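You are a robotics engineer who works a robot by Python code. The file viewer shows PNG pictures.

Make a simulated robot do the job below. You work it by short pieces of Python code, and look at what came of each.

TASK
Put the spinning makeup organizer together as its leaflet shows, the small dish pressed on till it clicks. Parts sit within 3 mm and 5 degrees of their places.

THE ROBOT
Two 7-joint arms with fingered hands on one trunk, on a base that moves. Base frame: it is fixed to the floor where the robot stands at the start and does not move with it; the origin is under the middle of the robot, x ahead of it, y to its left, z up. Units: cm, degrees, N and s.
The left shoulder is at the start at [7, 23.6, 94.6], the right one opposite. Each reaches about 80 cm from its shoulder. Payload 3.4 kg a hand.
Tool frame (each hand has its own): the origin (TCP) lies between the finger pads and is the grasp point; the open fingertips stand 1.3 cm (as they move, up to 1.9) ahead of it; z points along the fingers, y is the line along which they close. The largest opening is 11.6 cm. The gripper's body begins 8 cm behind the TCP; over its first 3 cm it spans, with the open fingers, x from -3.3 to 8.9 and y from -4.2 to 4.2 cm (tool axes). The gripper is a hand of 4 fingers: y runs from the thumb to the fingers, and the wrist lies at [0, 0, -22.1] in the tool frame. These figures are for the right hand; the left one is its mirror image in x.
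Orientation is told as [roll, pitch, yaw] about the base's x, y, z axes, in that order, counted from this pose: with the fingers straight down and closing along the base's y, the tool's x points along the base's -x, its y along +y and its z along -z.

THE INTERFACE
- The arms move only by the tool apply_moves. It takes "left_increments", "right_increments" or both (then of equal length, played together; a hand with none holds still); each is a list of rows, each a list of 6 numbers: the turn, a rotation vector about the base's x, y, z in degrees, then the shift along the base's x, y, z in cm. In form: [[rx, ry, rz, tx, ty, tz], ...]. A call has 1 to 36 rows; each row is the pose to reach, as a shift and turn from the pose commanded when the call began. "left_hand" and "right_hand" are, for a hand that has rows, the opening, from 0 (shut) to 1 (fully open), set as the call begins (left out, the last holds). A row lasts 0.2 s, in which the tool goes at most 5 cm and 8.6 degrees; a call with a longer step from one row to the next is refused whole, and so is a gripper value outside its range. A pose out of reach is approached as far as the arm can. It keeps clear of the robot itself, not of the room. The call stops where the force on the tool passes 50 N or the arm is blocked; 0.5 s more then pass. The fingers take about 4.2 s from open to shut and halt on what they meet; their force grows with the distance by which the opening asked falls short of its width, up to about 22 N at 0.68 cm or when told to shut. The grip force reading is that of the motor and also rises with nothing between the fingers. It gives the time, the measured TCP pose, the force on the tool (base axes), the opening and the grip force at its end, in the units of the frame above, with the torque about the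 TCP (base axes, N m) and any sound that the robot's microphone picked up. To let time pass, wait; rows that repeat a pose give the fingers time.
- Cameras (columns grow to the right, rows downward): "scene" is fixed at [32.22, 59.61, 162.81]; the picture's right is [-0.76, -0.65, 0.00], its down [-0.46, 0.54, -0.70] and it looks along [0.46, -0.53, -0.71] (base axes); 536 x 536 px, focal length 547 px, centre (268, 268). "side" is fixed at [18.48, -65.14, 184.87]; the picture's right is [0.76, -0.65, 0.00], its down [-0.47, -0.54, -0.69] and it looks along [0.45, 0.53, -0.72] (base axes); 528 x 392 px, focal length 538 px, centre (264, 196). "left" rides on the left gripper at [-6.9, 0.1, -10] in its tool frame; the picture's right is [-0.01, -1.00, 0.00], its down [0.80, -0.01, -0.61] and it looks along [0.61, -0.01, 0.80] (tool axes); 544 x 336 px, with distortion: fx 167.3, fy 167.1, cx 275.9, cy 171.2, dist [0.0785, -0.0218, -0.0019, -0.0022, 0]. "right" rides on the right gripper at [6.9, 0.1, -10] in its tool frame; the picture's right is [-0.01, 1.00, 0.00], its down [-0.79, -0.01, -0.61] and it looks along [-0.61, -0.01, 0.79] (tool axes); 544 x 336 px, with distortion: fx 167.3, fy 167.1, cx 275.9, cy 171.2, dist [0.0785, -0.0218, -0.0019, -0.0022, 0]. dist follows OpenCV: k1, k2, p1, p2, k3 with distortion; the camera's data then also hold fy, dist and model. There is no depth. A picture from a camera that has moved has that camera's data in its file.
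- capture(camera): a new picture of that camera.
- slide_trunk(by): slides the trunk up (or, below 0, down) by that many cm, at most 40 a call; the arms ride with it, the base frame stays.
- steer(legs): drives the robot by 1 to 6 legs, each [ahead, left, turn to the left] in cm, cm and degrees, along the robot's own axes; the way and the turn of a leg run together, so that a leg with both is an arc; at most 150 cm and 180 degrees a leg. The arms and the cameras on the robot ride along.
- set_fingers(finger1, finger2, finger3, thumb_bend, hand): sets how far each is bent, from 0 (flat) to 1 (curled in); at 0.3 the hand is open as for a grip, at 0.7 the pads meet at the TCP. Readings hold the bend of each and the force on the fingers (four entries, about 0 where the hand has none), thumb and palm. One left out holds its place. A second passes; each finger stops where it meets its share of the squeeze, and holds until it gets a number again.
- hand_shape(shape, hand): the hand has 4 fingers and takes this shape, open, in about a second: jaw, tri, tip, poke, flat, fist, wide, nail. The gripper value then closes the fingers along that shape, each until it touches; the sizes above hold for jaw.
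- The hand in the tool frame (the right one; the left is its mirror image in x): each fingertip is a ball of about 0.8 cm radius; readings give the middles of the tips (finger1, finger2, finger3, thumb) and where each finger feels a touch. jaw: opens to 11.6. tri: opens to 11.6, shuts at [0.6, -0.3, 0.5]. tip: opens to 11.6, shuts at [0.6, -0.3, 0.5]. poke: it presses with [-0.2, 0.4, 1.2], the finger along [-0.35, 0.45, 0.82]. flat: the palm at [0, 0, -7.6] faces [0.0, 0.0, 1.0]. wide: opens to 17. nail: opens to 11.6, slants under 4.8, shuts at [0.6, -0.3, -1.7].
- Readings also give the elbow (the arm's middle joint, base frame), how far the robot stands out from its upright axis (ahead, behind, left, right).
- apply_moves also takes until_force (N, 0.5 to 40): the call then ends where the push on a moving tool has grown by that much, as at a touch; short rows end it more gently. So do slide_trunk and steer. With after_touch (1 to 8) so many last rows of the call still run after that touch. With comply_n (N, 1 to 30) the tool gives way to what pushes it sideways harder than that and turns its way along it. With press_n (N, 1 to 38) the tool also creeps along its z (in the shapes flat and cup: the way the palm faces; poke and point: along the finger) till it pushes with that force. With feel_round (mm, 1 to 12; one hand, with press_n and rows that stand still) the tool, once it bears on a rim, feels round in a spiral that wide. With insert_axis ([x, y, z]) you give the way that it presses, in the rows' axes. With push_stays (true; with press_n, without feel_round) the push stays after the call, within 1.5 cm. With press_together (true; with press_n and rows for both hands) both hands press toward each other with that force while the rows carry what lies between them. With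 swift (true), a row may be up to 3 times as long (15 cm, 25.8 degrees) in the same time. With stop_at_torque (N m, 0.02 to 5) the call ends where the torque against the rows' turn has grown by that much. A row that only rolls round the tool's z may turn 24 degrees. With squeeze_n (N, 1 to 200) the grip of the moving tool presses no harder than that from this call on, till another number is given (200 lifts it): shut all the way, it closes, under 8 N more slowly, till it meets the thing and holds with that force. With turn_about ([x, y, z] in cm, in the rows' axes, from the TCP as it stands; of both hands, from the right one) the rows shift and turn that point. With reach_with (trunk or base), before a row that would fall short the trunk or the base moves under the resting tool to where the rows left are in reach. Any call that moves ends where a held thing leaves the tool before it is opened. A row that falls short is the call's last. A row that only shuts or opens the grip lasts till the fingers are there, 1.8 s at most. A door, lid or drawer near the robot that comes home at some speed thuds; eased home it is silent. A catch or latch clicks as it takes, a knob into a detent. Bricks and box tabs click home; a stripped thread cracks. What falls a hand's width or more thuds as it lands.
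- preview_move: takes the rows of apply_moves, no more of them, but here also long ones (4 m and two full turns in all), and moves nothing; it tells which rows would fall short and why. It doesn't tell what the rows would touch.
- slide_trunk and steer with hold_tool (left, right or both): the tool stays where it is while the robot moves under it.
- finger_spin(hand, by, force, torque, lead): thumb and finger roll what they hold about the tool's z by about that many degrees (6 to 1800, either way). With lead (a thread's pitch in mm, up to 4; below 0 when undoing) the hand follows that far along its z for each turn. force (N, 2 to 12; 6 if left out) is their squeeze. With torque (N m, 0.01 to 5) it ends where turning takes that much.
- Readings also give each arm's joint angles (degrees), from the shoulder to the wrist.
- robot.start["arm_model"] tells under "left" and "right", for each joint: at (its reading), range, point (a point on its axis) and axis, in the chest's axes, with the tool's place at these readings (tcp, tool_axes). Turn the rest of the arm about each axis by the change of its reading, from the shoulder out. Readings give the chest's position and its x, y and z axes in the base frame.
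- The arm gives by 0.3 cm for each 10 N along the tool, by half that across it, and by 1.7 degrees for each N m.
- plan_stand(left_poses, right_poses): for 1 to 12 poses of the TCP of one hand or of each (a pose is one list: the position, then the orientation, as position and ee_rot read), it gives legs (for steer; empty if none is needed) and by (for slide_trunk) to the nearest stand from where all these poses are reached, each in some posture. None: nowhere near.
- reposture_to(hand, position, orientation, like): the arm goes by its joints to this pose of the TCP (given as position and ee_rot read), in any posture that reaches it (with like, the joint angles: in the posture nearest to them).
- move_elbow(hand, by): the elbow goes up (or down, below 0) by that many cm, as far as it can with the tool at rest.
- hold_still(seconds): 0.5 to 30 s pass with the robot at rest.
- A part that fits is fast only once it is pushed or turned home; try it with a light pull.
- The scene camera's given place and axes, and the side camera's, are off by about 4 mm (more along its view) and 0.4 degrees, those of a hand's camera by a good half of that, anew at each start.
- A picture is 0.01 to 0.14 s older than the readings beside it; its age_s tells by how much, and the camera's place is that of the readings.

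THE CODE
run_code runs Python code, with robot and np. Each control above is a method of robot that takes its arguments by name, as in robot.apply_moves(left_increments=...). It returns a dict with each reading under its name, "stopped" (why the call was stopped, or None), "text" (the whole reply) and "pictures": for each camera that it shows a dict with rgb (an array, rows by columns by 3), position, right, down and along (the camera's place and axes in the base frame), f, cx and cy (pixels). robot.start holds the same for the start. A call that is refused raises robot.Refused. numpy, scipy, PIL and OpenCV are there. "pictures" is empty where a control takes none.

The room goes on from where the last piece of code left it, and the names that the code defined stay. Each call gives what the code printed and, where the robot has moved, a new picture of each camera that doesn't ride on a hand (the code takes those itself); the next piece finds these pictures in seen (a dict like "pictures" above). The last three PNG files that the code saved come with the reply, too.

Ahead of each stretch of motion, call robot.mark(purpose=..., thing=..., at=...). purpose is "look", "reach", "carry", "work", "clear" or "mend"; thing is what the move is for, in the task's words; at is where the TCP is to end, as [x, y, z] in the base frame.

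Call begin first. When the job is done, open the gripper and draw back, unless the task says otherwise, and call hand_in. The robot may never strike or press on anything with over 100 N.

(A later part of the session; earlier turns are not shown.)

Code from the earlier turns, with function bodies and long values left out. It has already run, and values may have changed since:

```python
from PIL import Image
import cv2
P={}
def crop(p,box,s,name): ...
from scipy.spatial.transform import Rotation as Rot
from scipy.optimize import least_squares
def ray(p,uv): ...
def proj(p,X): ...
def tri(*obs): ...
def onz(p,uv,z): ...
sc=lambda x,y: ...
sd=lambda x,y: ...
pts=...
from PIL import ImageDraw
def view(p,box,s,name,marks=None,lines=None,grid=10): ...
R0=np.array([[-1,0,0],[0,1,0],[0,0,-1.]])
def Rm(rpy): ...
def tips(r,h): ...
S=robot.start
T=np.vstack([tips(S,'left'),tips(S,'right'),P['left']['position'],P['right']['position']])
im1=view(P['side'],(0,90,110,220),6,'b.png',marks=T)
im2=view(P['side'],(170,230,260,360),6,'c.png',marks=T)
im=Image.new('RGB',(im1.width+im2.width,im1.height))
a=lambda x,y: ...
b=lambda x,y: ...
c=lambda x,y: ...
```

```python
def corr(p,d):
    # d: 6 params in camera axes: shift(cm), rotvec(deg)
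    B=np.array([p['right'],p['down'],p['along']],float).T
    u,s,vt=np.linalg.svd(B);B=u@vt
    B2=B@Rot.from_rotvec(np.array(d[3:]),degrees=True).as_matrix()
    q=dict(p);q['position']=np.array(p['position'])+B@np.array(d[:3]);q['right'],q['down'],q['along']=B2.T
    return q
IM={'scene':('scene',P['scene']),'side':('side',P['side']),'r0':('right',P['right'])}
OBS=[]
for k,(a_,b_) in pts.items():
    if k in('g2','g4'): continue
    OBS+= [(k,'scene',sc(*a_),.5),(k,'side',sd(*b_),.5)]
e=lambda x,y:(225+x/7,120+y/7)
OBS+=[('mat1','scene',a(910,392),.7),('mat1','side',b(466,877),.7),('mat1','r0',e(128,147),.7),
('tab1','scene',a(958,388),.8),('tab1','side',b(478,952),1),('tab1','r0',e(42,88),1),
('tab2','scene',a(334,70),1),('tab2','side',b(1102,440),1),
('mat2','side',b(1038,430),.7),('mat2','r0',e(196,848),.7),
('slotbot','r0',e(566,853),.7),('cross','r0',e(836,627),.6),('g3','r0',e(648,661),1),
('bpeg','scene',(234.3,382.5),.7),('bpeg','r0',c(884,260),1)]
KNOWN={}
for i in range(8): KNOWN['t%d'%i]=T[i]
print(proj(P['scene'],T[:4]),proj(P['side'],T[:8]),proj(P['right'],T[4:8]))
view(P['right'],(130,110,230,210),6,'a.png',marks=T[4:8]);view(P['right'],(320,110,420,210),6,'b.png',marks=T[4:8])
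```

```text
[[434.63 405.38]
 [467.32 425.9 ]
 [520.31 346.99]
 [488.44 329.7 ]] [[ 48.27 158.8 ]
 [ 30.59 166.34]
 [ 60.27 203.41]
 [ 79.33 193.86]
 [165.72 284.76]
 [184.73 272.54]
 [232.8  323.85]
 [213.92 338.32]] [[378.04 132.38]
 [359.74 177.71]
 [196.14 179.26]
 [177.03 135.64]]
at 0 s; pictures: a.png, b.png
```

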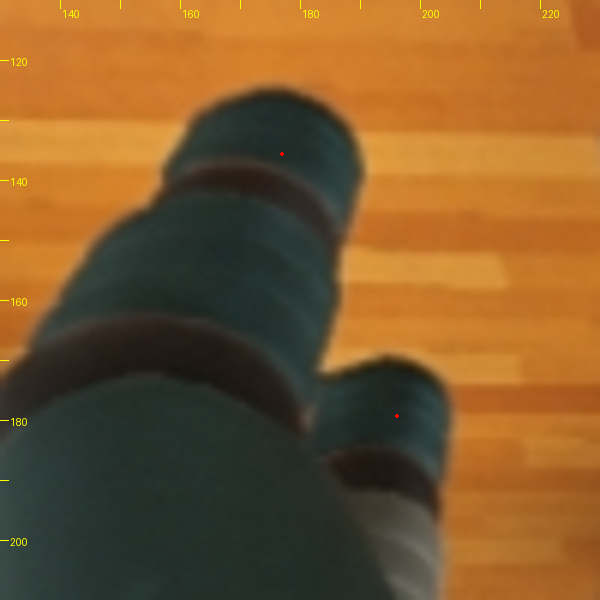

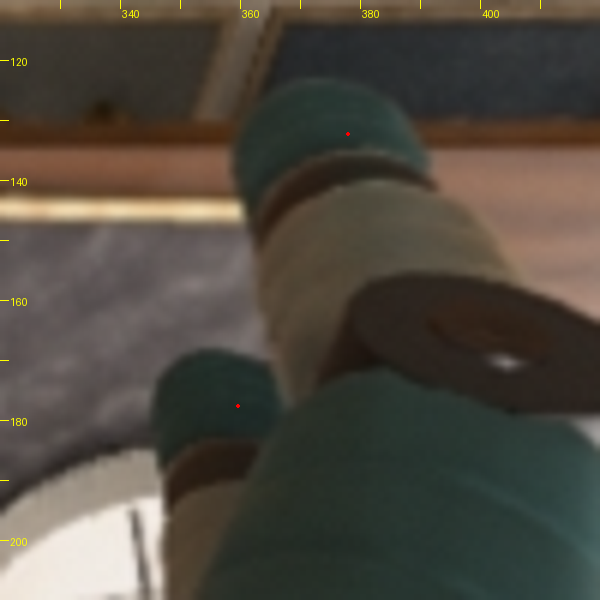

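```python
OBS+=[('t0','scene',(426.3,399.2),1.2),('t1','scene',(458.2,420.2),1.2),
('t2','side',(374/6,90+686/6),1),('t3','side',(483/6,90+628/6),1),('t1','side',(189/6,90+464/6),1.2),
('t6','side',(170+(1057-660)/6,230+575/6),1),('t7','side',(170+(943-660)/6,230+660/6),1),
('t4','r0',(375,132.6),1.5),('t5','r0',(356.8,177.9),1.5),('t6','r0',(193.2,179.4),1.5),('t7','r0',(174,135.6),1.5)]
def BA(IM,OBS,KNOWN,extra=None,verbose=True):
    cams=sorted({v[0] for v in IM.values()})
    names=sorted({o[0] for o in OBS if o[0] not in KNOWN})
    X0=[tri(*[(IM[o[1]][1],o[2]) for o in OBS if o[0]==n])[0] for n in names]
    x0=np.r_[np.zeros(6*len(cams)),np.ravel(X0)]
    def un(x):
        D={c_:x[6*i:6*i+6] for i,c_ in enumerate(cams)}
        X=dict(KNOWN);X.update({n:x[6*len(cams)+3*i:6*len(cams)+3*i+3] for i,n in enumerate(names)})
        return D,X
    def f(x):
        D,X=un(x);Q={k:corr(v[1],D[v[0]]) for k,v in IM.items()}
        r=[(proj(Q[i],X[n])[0]-uv)/s for n,i,uv,s in OBS]
        for c_ in cams:
            k=1 if c_ in('scene','side') else .55
            r.append(D[c_]/(k*np.array([.35,.35,.6,.35,.35,.35])))
        if extra: r.append(np.array(extra(X)))
        return np.concatenate(r)
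    s=least_squares(f,x0,loss='soft_l1',f_scale=2);D,X=un(s.x)
    if verbose:
        for c_ in cams: print(c_,D[c_])
        for n in names: print(n,X[n],[ (o[1],(s.fun[2*j:2*j+2]*o[3]).round(1).tolist()) for j,o in enumerate(OBS) if o[0]==n])
    return D,X
ex=lambda X:[(X['mat1'][2]-X['mat2'][2])/.05,(X['tab1'][2]-X['tab2'][2])/.05,(X['pinkTL'][2]-X['pinkTR'][2])/.05,(X['greenTL'][2]-X['greenTR'][2])/.05]
D,X=BA(IM,OBS,KNOWN,ex)
Q={k:corr(v[1],D[v[0]]) for k,v in IM.items()}
def circ(c_,r,n=72):
    t=np.linspace(0,2*np.pi,n+1);return np.c_[c_[0]+r*np.cos(t),c_[1]+r*np.sin(t),np.full(n+1,c_[2])]
def fitcirc(obs,x0,fixz=None):
    def f(x):
        z=x[2] if fixz is None else fixz
        return [np.linalg.norm(onz(p,uv,z)[:2]-x[:2])-x[3] for p,uvs in obs for uv in uvs]
    s=least_squares(f,x0);return s.x,np.std(s.fun)
tr=fitcirc([(Q['scene'],[sc(*q) for q in[(166,615),(400,455),(624,612),(395,778),(230,500),(560,505),(560,728),(230,730)]]),(Q['side'],[sd(*q) for q in[(94,355),(315,195),(535,355),(315,523),(160,238),(470,238),(470,476),(160,476)]])],[77,0,88,9])
ds=fitcirc([(Q['scene'],[sc(*q) for q in[(761,470),(890,386),(1037,487),(905,569)]]),(Q['side'],[sd(*q) for q in[(332,850),(487,717),(649,855),(492,988)]])],[65,-20,85,6])
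print(tr,ds)
L=[circ(tr[0][:3],tr[0][3]),circ(ds[0][:3],ds[0][3])]
view(Q['scene'],(215,140,435,320),5,'a.png',lines=L);view(Q['side'],(220,160,400,340),6,'b.png',lines=L)
```

```text
right [ 0.17 -0.   -0.01 -0.03  0.11  0.01]
scene [ 0.3   0.22 -0.26 -0.38  0.37 -0.31]
side [-0.34 -0.07  0.48  0.   -0.06  0.22]
bpeg [67.4  25.51 85.05] [('scene', [0.1, 0.2]), ('r0', [-0.1, 0.7])]
cross [76.   -0.73 86.17] [('scene', [-0.2, -0.4]), ('side', [-0.2, 0.3]), ('r0', [0.2, -0.3])]
g1 [83.92  1.96 86.13] [('scene', [0.2, 0.2]), ('side', [0.2, -0.2])]
g3 [78.28 -8.43 86.67] [('scene', [0.4, 0.5]), ('side', [0.5, -0.3]), ('r0', [0.9, 0.8])]
greenTL [95.18 -7.13 96.11] [('scene', [-0.0, 0.1]), ('side', [0.0, 0.1])]
greenTR [ 94.79 -17.27  96.11] [('scene', [-0.1, -0.3]), ('side', [-0.2, 0.1])]
mat1 [ 54.21 -29.58  83.07] [('scene', [-0.0, -0.2]), ('side', [-0.3, 0.2]), ('r0', [0.0, 0.3])]
mat2 [ 98.69 -31.1   83.07] [('side', [0.2, -0.1]), ('r0', [0.1, -0.5])]
peg [ 94.88 -12.16  97.46] [('scene', [0.0, 0.0]), ('side', [0.0, -0.0])]
pinkTL [88.2  -6.83 96.19] [('scene', [0.1, 0.0]), ('side', [0.0, -0.2])]
pinkTR [ 87.85 -17.05  96.19] [('scene', [-0.2, -0.2]), ('side', [-0.2, 0.3])]
pinkslot [ 88.06 -11.99  96.04] [('scene', [-0.0, -0.0]), ('side', [-0.0, 0.1])]
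slotbot [ 87.83 -12.    89.99] [('scene', [-0.0, 0.0]), ('side', [-0.0, -0.0]), ('r0', [-0.2, 0.1])]
tab1 [ 52.35 -32.55  82.29] [('scene', [-0.2, 0.3]), ('side', [-0.2, -0.1]), ('r0', [-0.7, 0.1])]
tab2 [101.56 -33.74  82.28] [('scene', [0.2, -0.0]), ('side', [0.0, -0.2])]
(array([76.03, -0.66, 87.81,  8.84]), np.float64(0.10000371808273034)) (array([ 65.9 , -21.55,  86.41,   5.64]), np.float64(0.030250391334125083))
at 0 s; pictures: a.png, b.png
```

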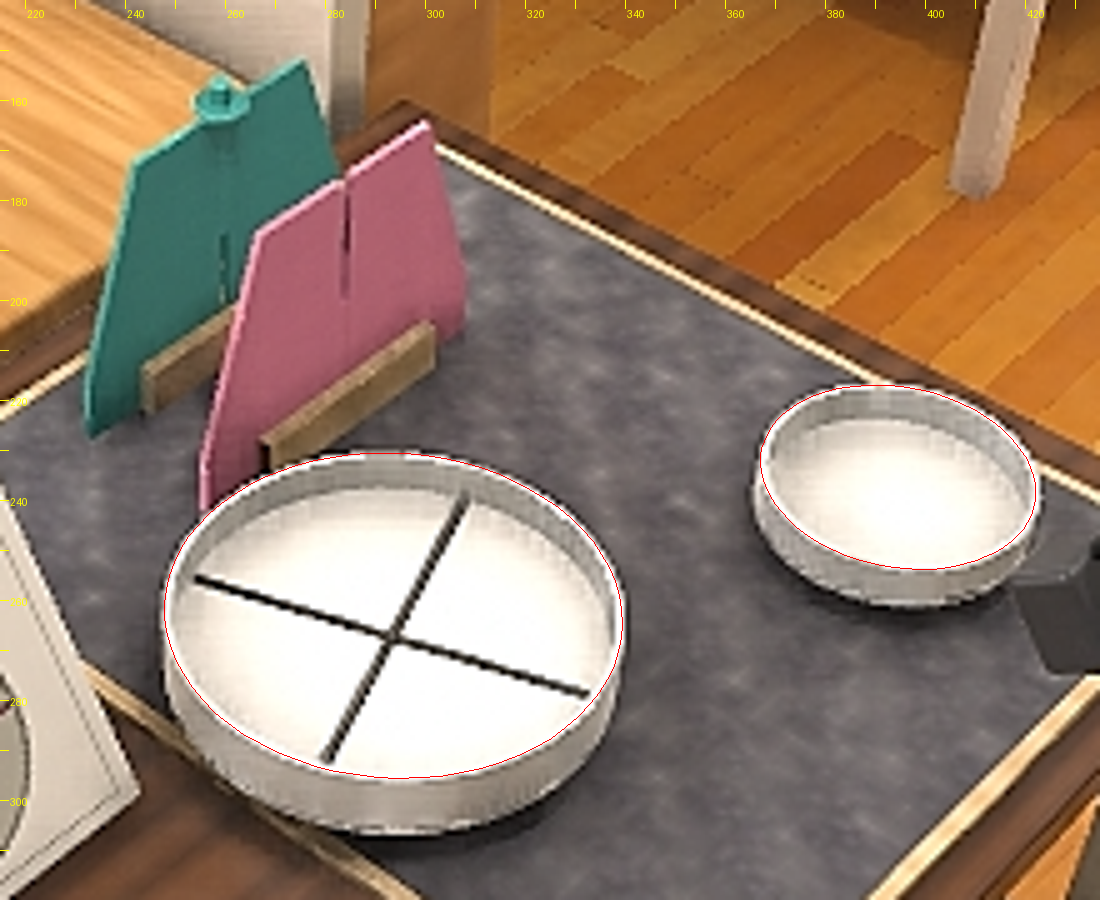

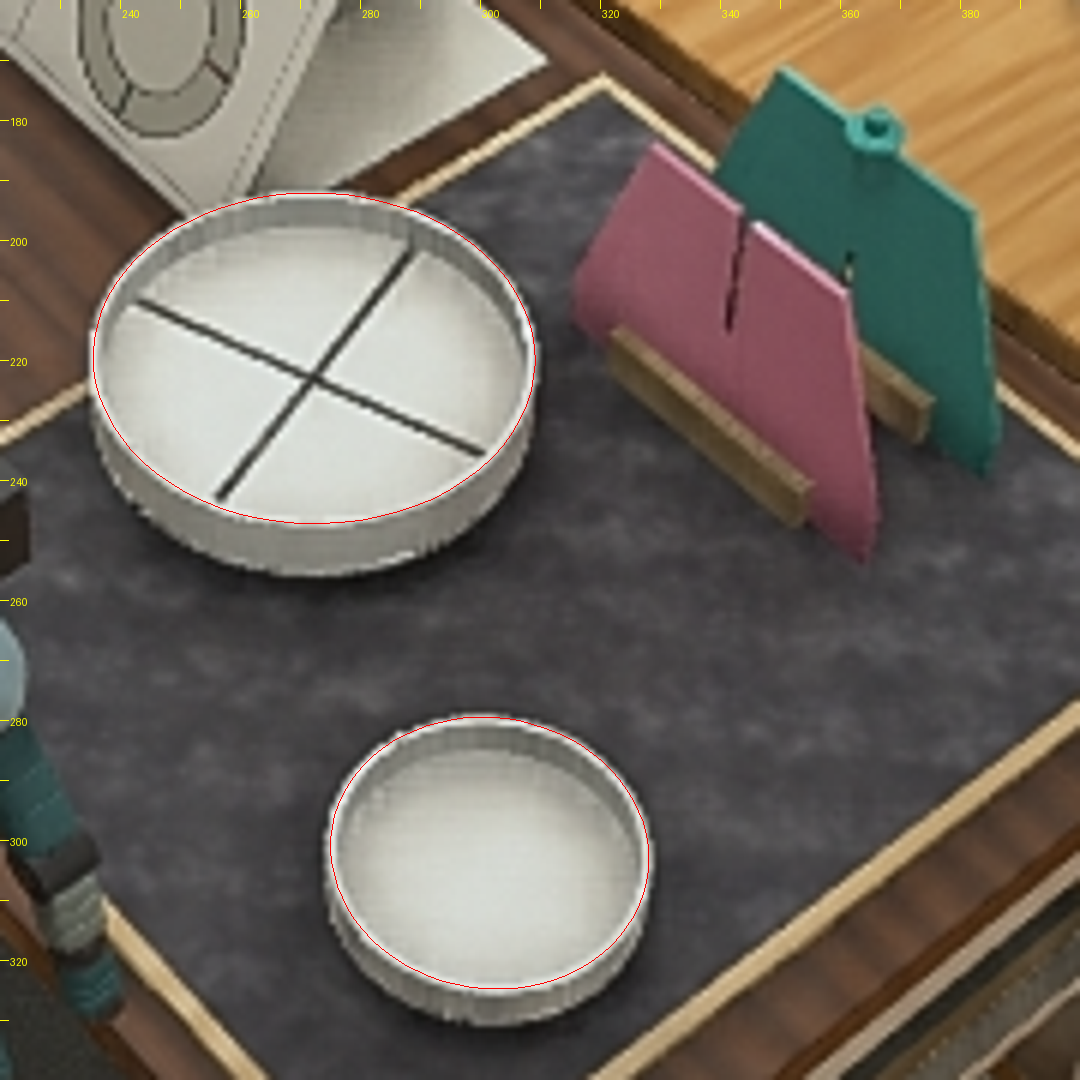

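```python
def zoncyl(p,uv,c_,r,near=True):
    o,d=ray(p,uv);A=d[:2]@d[:2];w=o[:2]-np.array(c_[:2]);B=2*w@d[:2];C=w@w-r*r
    t=(-B+(-1 if near else 1)*np.sqrt(B*B-4*A*C))/(2*A);return o+t*d
def onplane(p,uv,X0,n):
    o,d=ray(p,uv);return o+d*((np.array(X0)-o)@n)/(d@n)
print('tray bottom',zoncyl(Q['scene'],sc(395,833),tr[0],9.0),zoncyl(Q['side'],sd(315,577),tr[0],9.0))
print('tray floor',zoncyl(Q['scene'],sc(390,488),tr[0],8.7,False),zoncyl(Q['side'],sd(315,226),tr[0],8.7,False))
print('dish bottom',zoncyl(Q['scene'],sc(905,606),ds[0],5.8),zoncyl(Q['side'],sd(492,1025),ds[0],5.8))
print('dish floor',zoncyl(Q['scene'],sc(885,418),ds[0],5.5,False),zoncyl(Q['side'],sd(487,750),ds[0],5.5,False))
for k in ['g1','g2','g3','g4']:
    for cam,f,i in(('scene',sc,0),('side',sd,1)):
        v=onz(Q[cam],f(*pts[k][i]),86.15)-X['cross'];print(k,cam,np.hypot(*v[:2]).round(2),np.degrees(np.arctan2(v[1],v[0])).round(1))
n=np.array([np.cos(np.radians(-2)),np.sin(np.radians(-2)),0])
for q in [(865,562),(879,515),(573,290),(580,325),(612,332),(803,493),(797,527),(622,324),(812,486)]:
    print('pink',q,onplane(Q['side'],sd(*q),X['pinkslot'],n))
for q in [(985,477),(1000,425),(850,252)]:
    print('green',q,onplane(Q['side'],sd(*q),X['peg'],n))
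for q in [(92,436),(86,408),(224,233),(197,103),(246,103),(221,76),(221,103)]:
    print('green sc',q,onplane(Q['scene'],sc(*q),X['peg'],n))
bs=lambda x,y:(185+x/10,345+y/10)
for z in (83,83.5,84):
    print(z,fitcirc([(Q['scene'],[bs(*q) for q in[(78,480),(510,97),(912,440),(200,230),(780,190),(860,290),(110,350)]])],[67,25,z,7],fixz=z))
print(fitcirc([(Q['scene'],[bs(*q) for q in[(78,480),(510,97),(912,440),(200,230),(780,190),(860,290),(110,350)]]),(Q['side'],[(x/4,40+y/4) for x,y in[(620,610),(735,526),(828,588),(660,552),(800,548)]])],[67,25,83,7]))
for z in (84,84.5,85,85.5,86): print(z,onz(Q['scene'],bs(493,375),z),onz(Q['scene'],bs(491,420),z))
print('leaflet',tri((Q['scene'],(177.5,155.5)),(Q['side'],(150+775/5,20+388/5))),onz(Q['scene'],(243,299),82.7),onz(Q['scene'],(53,448),82.7))
```

```text
tray bottom [70.26  6.24 84.91] [70.12 -7.45 84.72]
tray floor [81.51 -7.42 85.99] [81.84  5.81 85.95]
dish bottom [ 62.36 -16.96  84.48] [ 62.04 -25.87  84.29]
dish floor [ 68.97 -26.11  84.7 ] [ 69.7  -17.56  84.53]
g1 scene 8.41 18.6
g1 side 8.25 18.7
g2 scene 8.07 -161.8
g2 side 7.22 -162.5
g3 scene 8.68 -71.6
g3 side 7.78 -71.8
g4 scene 7.15 108.5
g4 side 8.48 108.2
pink (865, 562) [ 87.77 -20.3   83.24]
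pink (879, 515) [ 87.76 -20.48  86.37]
pink (573, 290) [88.37 -3.19 84.67]
pink (580, 325) [88.35 -3.79 82.99]
pink (612, 332) [88.28 -5.64 84.15]
pink (803, 493) [ 87.89 -16.74  84.14]
pink (797, 527) [ 87.89 -16.75  81.99]
pink (622, 324) [88.26 -6.14 85.08]
pink (812, 486) [ 87.88 -17.11  84.93]
green (985, 477) [ 94.59 -20.63  83.36]
green (1000, 425) [ 94.58 -20.72  86.69]
green (850, 252) [ 94.89 -12.04  89.53]
green sc (92, 436) [95.17 -3.87 83.26]
green sc (86, 408) [95.18 -3.6  85.05]
green sc (224, 233) [ 94.88 -12.3   89.58]
green sc (197, 103) [ 94.93 -10.7   97.16]
green sc (246, 103) [ 94.83 -13.68  95.65]
green sc (221, 76) [ 94.88 -12.15  97.76]
green sc (221, 103) [ 94.88 -12.14  96.43]
83 (array([67.4 , 25.54, 84.28,  6.9 ]), np.float64(0.08105906592476596))
83.5 (array([67.18, 25.75, 83.5 ,  6.86]), np.float64(0.08055140861007531))
84 (array([66.96, 25.96, 84.  ,  6.81]), np.float64(0.08004375122038966))
(array([67.23, 25.68, 83.35,  6.85]), np.float64(0.11891983901136226))
84 [67.92 25.04 84.  ] [67.36 25.69 84.  ]
84.5 [67.69 25.26 84.5 ] [67.13 25.91 84.5 ]
85 [67.46 25.48 85.  ] [66.91 26.12 85.  ]
85.5 [67.23 25.7  85.5 ] [66.68 26.34 85.5 ]
86 [67.   25.92 86.  ] [66.45 26.55 86.  ]
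leaflet (array([ 94.86,   9.18, 108.68]), [0.06, 0.06]) [80.    9.69 82.7 ] [81.66 51.28 82.7 ]
at 0 s; pictures: none, as the robot has not moved
```

```python
view(P['left'],(240,60,380,200),6,'a.png',lines=[[[26.3,22,z],[26.3,-22,z],[-26.3,-22,z],[-26.3,22,z],[26.3,22,z]] for z in (5,25)])
view(P['right'],(220,50,500,150),4,'b.png')
print(onz(Q['side'],(355/4,40+483/4),82.5), onz(Q['r0'],(262,80),0),onz(Q['r0'],(397,78),0))
for yaw in (88,-92):
  r=robot.plan_stand(right_poses=[[94.9,-12.2,94.5,0,0,yaw],[88,-12,94.5,0,0,yaw],[67.2,25.7,110,0,0,yaw],[67.2,25.7,97,0,0,yaw],[65.9,-21.5,86,0,0,0],[78.8,-9.1,87.3,0,0,18]],left_poses=[[73.2,7.7,87.3,0,0,18],[64.4,34,88,0,0,18]])
  print(r['text'])
```

```text
[54.56 53.11 82.5 ] [ 54.9  -30.22   0.  ] [55.62 53.1   0.  ]
legs: None
by: None
legs: None
by: None
at 0 s; pictures: scene, side, a.png, b.png
```

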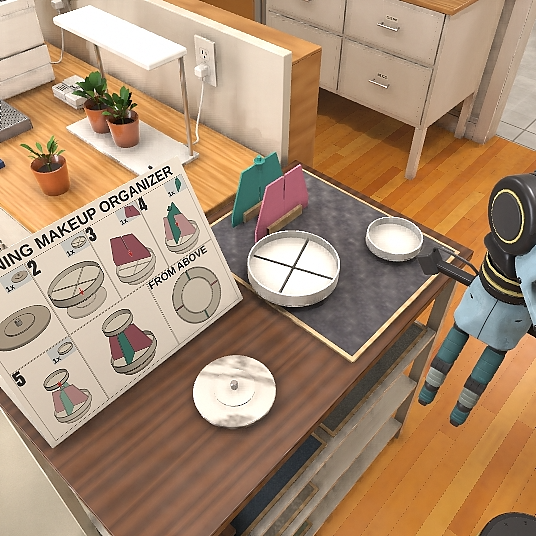

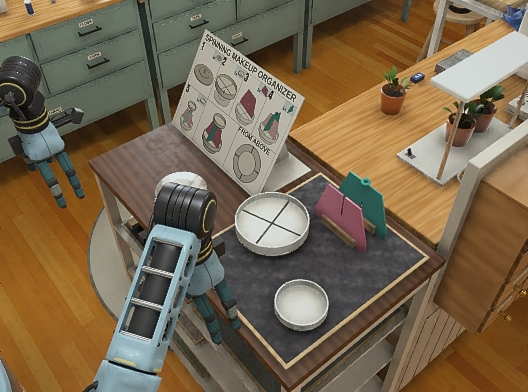

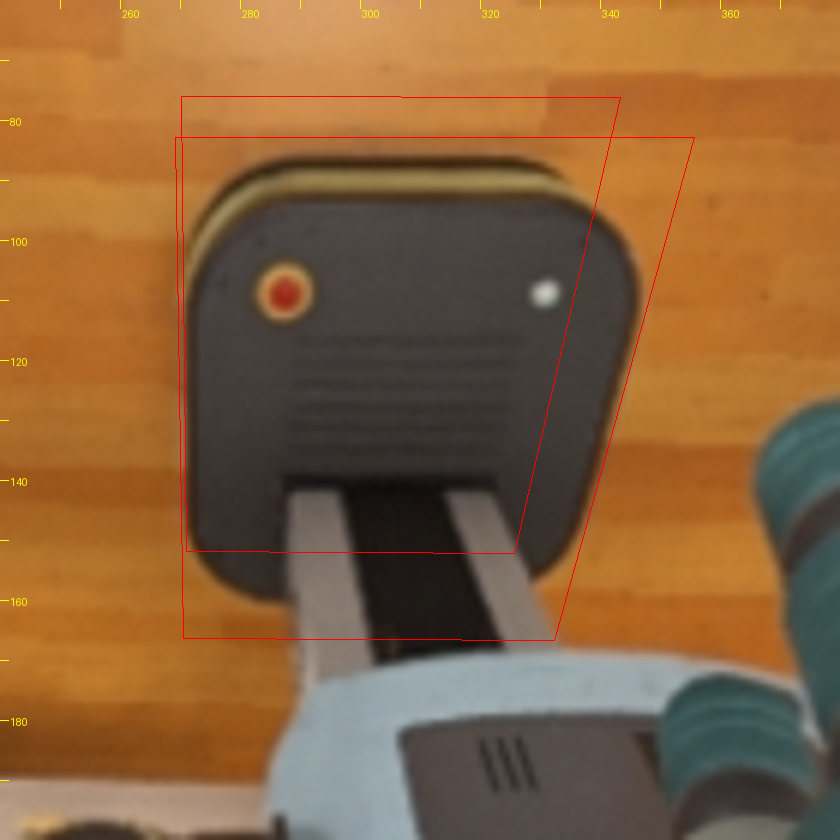

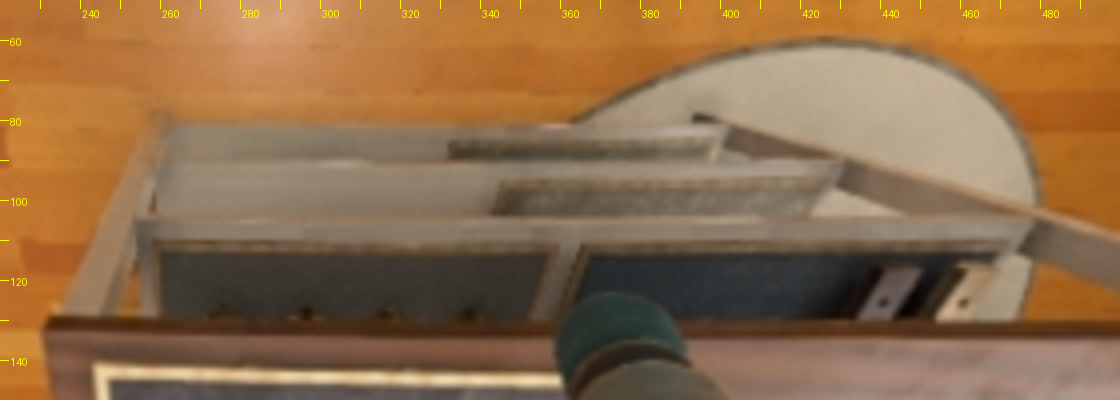

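```python
AM=robot.start['arm_model']
def fk(h,q):
    m=AM[h];R=np.eye(3);t=np.zeros(3);J=[]
    for i in range(7):
        p=np.array(m['point'][i]);ax=np.array(m['axis'][i]);ax=ax/np.linalg.norm(ax)
        J.append(R@p+t)
        Ri=Rot.from_rotvec(ax*(q[i]-m['at'][i]),degrees=True).as_matrix()
        t=t+R@(p-Ri@p);R=R@Ri
    return R@np.array(m['tcp'])+t,R@np.array(m['tool_axes']).T,np.array(J)
def ik(h,pos,rpy,stand,q0=None):
    x,y,th,z=stand;Rb=Rot.from_euler('z',th,degrees=True).as_matrix()
    p=Rb.T@(np.array(pos)-[x,y,z]);Rt=Rb.T@Rm(rpy);rg=np.array(AM[h]['range']);mid=rg.mean(1);hw=(rg[:,1]-rg[:,0])/2
    def f(q):
        a_,b_,_=fk(h,q);return np.r_[a_-p,Rot.from_matrix(b_@Rt.T).as_rotvec(degrees=True)*.5,.3*((q-mid)/hw)**3]
    q0=np.clip(AM[h]['at'] if q0 is None else q0,rg[:,0]+1,rg[:,1]-1)
    s=least_squares(f,q0,bounds=(rg[:,0],rg[:,1]))
    return s.x.round(0),np.abs(s.fun[:6]).max().round(2),(Rb@fk(h,s.x)[2][3]+[x,y,z]).round(0)
st=(27.5,3,22,122.6)
for h,p,y in [('left',[72.7,7.5,87.3],22),('left',[63.9,33.9,88],22),('right',[79.3,-8.9,87.3],22),('right',[70.5,17.5,88],22),('right',[88,-12,93.5],88),('right',[94.9,-12.2,93.5],88),('right',[94.9,-12.2,100],88),('right',[67.2,25.7,96],108),('right',[67.2,25.7,111],18),('right',[67.2,25.7,96],18),('right',[67.2,25.7,111],108),('right',[65.9,-21.5,86],60),('right',[67.2,25.7,102],60)]:
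    print(h,p,y,*ik(h,p,[0,0,y],st))
for uv in [(305,86),(305,92.5),(272,125),(346,108),(277,97),(341,97)]:
    print(uv,[onz(P['left'],uv,z)[:2] for z in (3,15,25)])
```

```text
left [72.7, 7.5, 87.3] 22 [  75.  -13.  -97.   57. -100.   79.  -18.] 0.0 [ 52.  29. 116.]
left [63.9, 33.9, 88] 22 [  79.   41.  -98.  100. -101.   76.  -29.] 0.0 [ 39.  50. 118.]
right [79.3, -8.9, 87.3] 22 [  65.   66.  -83.  105. -104.   77.  130.] 0.0 [ 63. -34. 117.]
right [70.5, 17.5, 88] 22 [  76.   19.  -95.   88. -103.   80.  161.] 0.0 [ 69. -12. 116.]
right [88, -12, 93.5] 88 [ 82.  62. -91.  86. -93.  81.  49.] 0.0 [ 65. -32. 120.]
right [94.9, -12.2, 93.5] 88 [ 83.  49. -93.  60. -90.  81.  35.] 0.0 [ 68. -26. 120.]
right [94.9, -12.2, 100] 88 [ 93.  50. -97.  62. -86.  87.  36.] 0.0 [ 68. -27. 123.]
right [67.2, 25.7, 96] 108 [  92.    2. -100.   77.  -86.   80.   78.] 0.0 [ 67.  -4. 123.]
right [67.2, 25.7, 111] 18 [ 120.   -1. -110.   73.  -55.   82.  160.] 0.0 [ 64.  -4. 136.]
right [67.2, 25.7, 96] 18 [  95.    2. -104.   77.  -82.   78.  168.] 0.0 [ 67.  -4. 124.]
right [67.2, 25.7, 111] 108 [ 113.    1. -100.   73.  -65.   88.   73.] 0.0 [ 65.  -5. 133.]
right [65.9, -21.5, 86] 60 [  13.  105.  -53.  134. -109.   51.   94.] 0.0 [ 53. -41. 128.]
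right [67.2, 25.7, 102] 60 [ 102.    2. -102.   77.  -76.   82.  125.] 0.0 [ 67.  -5. 128.]
(305, 86) [array([20.85,  0.08]), array([23.14,  1.98]), array([25.04,  3.55])]
(305, 92.5) [array([17.13, -0.38]), array([19.79,  1.56]), array([22.01,  3.18])]
(272, 125) [array([-4.67, 21.22]), array([ 0.19, 20.98]), array([ 4.24, 20.79])]
(346, 108) [array([  7.39, -29.5 ]), array([ 11.04, -24.63]), array([ 14.08, -20.56])]
(277, 97) [array([14.34, 17.79]), array([17.28, 17.89]), array([19.74, 17.98])]
(341, 97) [array([ 14.35, -24.31]), array([ 17.3 , -19.96]), array([ 19.75, -16.33])]
at 0 s; pictures: none, as the robot has not moved
```

```python
def show(r,hs=('left','right')):
    global S
    S=r
    print('t',r['time_s'],'stopped',r['stopped'])
    for h in hs:
        print(h,*[f"{k}={r.get(h+'_'+k)}" for k in('position','ee_rot','force','torque','width','finger forces','joint angles','elbow')])
    std=set(robot.start.keys())
    for k in r:
        if k not in std: print(' ',k,r[k])
robot.mark(purpose='reach',thing='large tray',at=[79.3,-8.9,87.7])
show(robot.slide_trunk(by=28,hold_tool='both'))
print(S['text'])
```

```text
t 4.7 stopped None
left position=[36.64, 18.69, 112.01] ee_rot=[0.0, 0.2, 0.1] force=[0.8, -0.3, 0.0] torque=[0.0, 0.02, 0.02] width=11.59 finger forces=[0.1, 0.0, 0.0, 0.0, 0.0, 0.0] joint angles=[159.8, 41.7, -143.1, 124.7, -48.2, 71.5, -37.9] elbow=[16.46, 40.36, 141.82]
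right position=[41.93, -21.83, 109.97] ee_rot=[-0.1, 0.1, 0.1] force=[0.2, 0.5, -0.2] torque=[-0.01, -0.02, -0.02] width=11.58 finger forces=[0.1, 0.0, 0.0, 0.0, 0.0, 0.0] joint angles=[148.6, 45.1, -140.8, 114.5, -55.9, 74.4, 136.6] elbow=[19.38, -41.71, 139.01]
time_s: 4.7
left_position: [36.64, 18.69, 112.01]
left_ee_rot: [0.0, 0.2, 0.1]
left_force: [0.8, -0.3, 0.0]
left_torque: [0.0, 0.02, 0.02]
left_width: 11.59
left_finger_force: 0.1
left_shape: jaw
left_bend: [0.3, 0.3, 0.3, 0.3]
left_finger forces: [0.1, 0.0, 0.0, 0.0, 0.0, 0.0]
left_fingertips: [[-1.87, 6.57, 0.53], [1.84, 6.61, 0.41], [1.96, -6.62, 0.51], [-1.93, -6.64, 0.53]]
left_joint angles: [159.8, 41.7, -143.1, 124.7, -48.2, 71.5, -37.9]
left_elbow: [16.46, 40.36, 141.82]
right_position: [41.93, -21.83, 109.97]
right_ee_rot: [-0.1, 0.1, 0.1]
right_force: [0.2, 0.5, -0.2]
right_torque: [-0.01, -0.02, -0.02]
right_width: 11.58
right_finger_force: 0.1
right_shape: jaw
right_bend: [0.3, 0.3, 0.3, 0.3]
right_finger forces: [0.1, 0.0, 0.0, 0.0, 0.0, 0.0]
right_fingertips: [[1.96, 6.64, 0.56], [-1.87, 6.57, 0.48], [-1.89, -6.56, 0.46], [1.9, -6.64, 0.45]]
right_joint angles: [148.6, 45.1, -140.8, 114.5, -55.9, 74.4, 136.6]
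right_elbow: [19.38, -41.71, 139.01]
trunk travel left (down, up): [-73.3, 20.7]
robot x, y, heading: [-0.13, 0.24, 0.2]
stands out: [47.0, 26.3, 48.0, 49.4]
chest position: [0.21, -0.01, 122.62]
chest axes: [[1.0, 0.0, -0.0022], [0.0, 1.0, 0.0001], [0.0022, -0.0001, 1.0]]
at 5 s; pictures: scene, side
```

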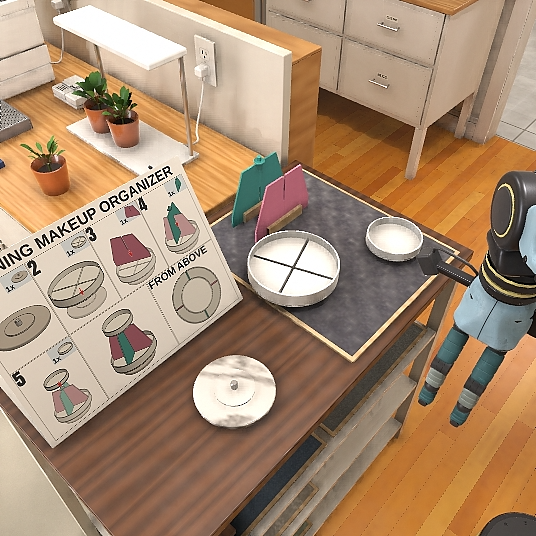

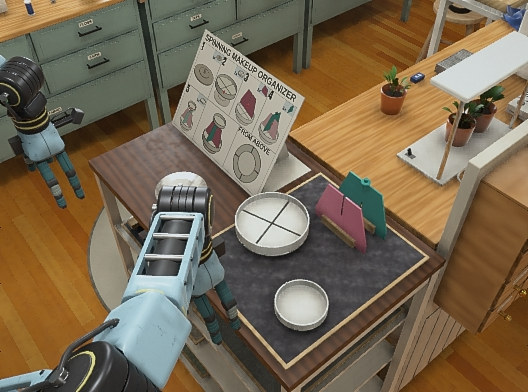

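```python
P0=dict(P); P0['side1']=seen['side']
show(robot.steer(legs=[[26.3,-2.0,22]]))
print(S['robot x, y, heading'],S['chest position'],S['chest axes'])
def cap(name,cam):
    r=robot.capture(camera=cam);p=r['pictures'][cam];p['state']={k:v for k,v in r.items() if k!='pictures'};PIC[name]=(cam,p);return p
PIC={}
pl=cap('l1','left');pr=cap('r1','right');cap('sc1','scene');cap('sd1','side')
view(pl,(0,0,544,336),2,'a.png');view(pr,(0,0,544,336),2,'b.png')
```

```text
t 7.3 stopped None
left position=[53.14, 34.21, 111.87] ee_rot=[0.0, 0.2, 22.2] force=[-0.4, -0.1, 0.2] torque=[0.0, 0.03, -0.02] width=11.59 finger forces=[0.1, 0.1, 0.0, 0.1, 0.1, 0.0] joint angles=[159.7, 41.7, -143.0, 124.6, -48.1, 71.6, -38.0] elbow=[26.35, 46.84, 141.81]
right position=[73.48, -1.33, 110.05] ee_rot=[-0.1, 0.1, 22.1] force=[0.2, 0.7, -0.4] torque=[-0.01, -0.04, 0.0] width=11.58 finger forces=[0.0, 0.0, 0.0, 0.1, 0.1, 0.0] joint angles=[148.6, 45.0, -140.7, 114.4, -55.9, 74.5, 136.5] elbow=[60.0, -28.41, 138.78]
[26.29, 2.81, 22.1] [26.54, 3.04, 122.52] [[0.9262, 0.3769, -0.0033], [-0.3769, 0.9263, 0.0001], [0.0031, 0.0012, 1.0]]
at 7 s; pictures: scene, side, a.png, b.png
```

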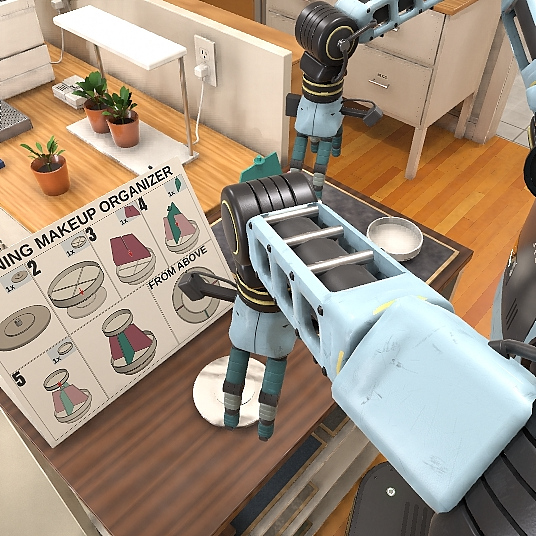

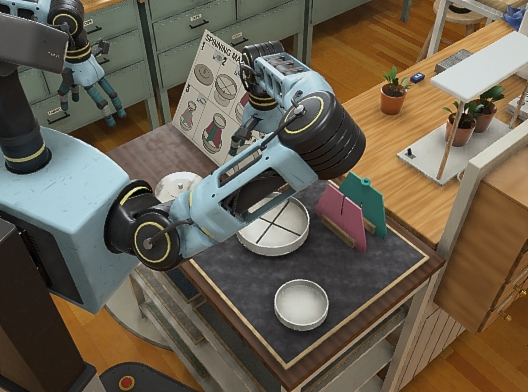

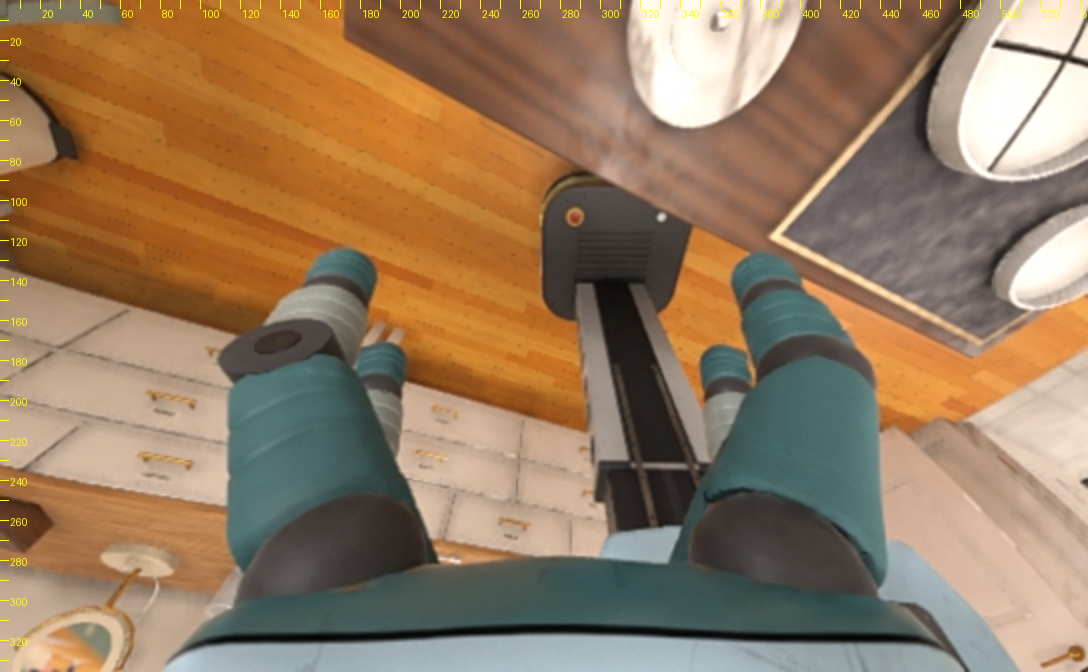

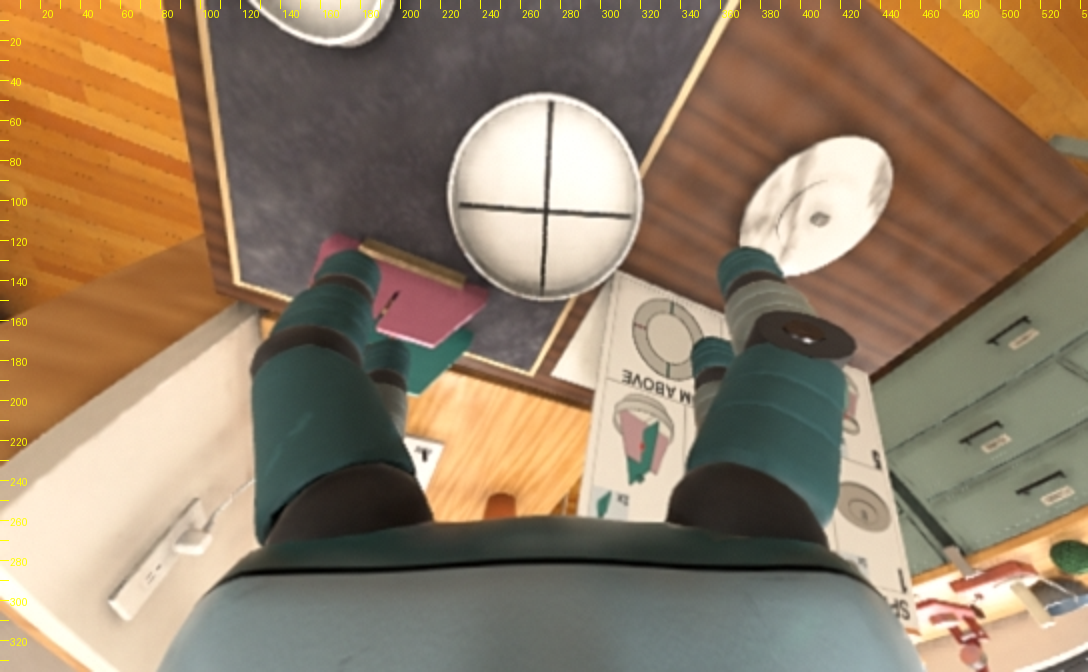

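```python
def C(name):
    cam,p=PIC[name];return corr(p,D.get(cam,np.zeros(6)))
PIC.update(IM)
def tiles(items,name,half=12,s=10,cols=5):
    # items: (picname, point3d or uv, label); each tile is centred on integer px
    W=2*half*s;rows=(len(items)+cols-1)//cols
    out=Image.new('RGB',(W*min(cols,len(items)),W*rows));org=[]
    for i,(pn,Xp,lab) in enumerate(items):
        p=C(pn);uv=proj(p,Xp)[0] if len(Xp)==3 else np.array(Xp)
        x0,y0=int(round(uv[0]))-half,int(round(uv[1]))-half
        im=Image.fromarray(p['rgb']).crop((x0,y0,x0+2*half,y0+2*half)).resize((W,W),Image.BICUBIC)
        d=ImageDraw.Draw(im);x=(uv[0]-x0)*s;y=(uv[1]-y0)*s
        d.ellipse([x-2,y-2,x+2,y+2],fill=(255,0,0));d.text((3,3),f'{pn} {lab}',fill=(255,255,0));d.rectangle([0,0,W,W],outline=(0,0,0))
        out.paste(im,((i%cols)*W,(i//cols)*W));org.append((pn,lab,x0,y0))
    out.save(name)
    def back(x,y,sig=.5):
        i=int(y//W)*cols+int(x//W);pn,lab,x0,y0=org[i];return (lab,pn,(x0+(x%W)/s,y0+(y%W)/s),sig)
    return back
X['mat3']=onz(Q['scene'],a(534,781),83.0);X['mat4']=onz(Q['side'],b(603,88),83.0)
OBS+=[('mat3','scene',a(534,781),.7),('mat4','side',b(603,88),.7)]
T1=np.vstack([tips(S,'left'),tips(S,'right')])
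for i in range(8): KNOWN['u%d'%i]=T1[i];X['u%d'%i]=T1[i]
bk=tiles([(pn,X[k],k) for pn,k in [('r1','cross'),('r1','bpeg'),('r1','mat2'),('r1','mat4'),('r1','pinkTL'),('r1','greenTL'),('r1','slotbot'),('r1','g1'),('l1','cross'),('l1','bpeg'),('l1','mat3'),('l1','mat1'),('sd1','bpeg'),('sc1','u0'),('sc1','u1'),('sc1','u4'),('sc1','u5'),('sd1','u2'),('sd1','u3'),('sd1','u1')]],'a.png')
tiles([('l1',X[k],k) for k in ['u0','u1','u2','u3']]+[('r1',X[k],k) for k in ['u7','u6','u5','u4']],'b.png',half=24,s=6,cols=4)
view(C('r1'),(210,35,340,165),8,'c.png',lines=L)
```

```text
at 7 s; pictures: a.png, b.png, c.png
```

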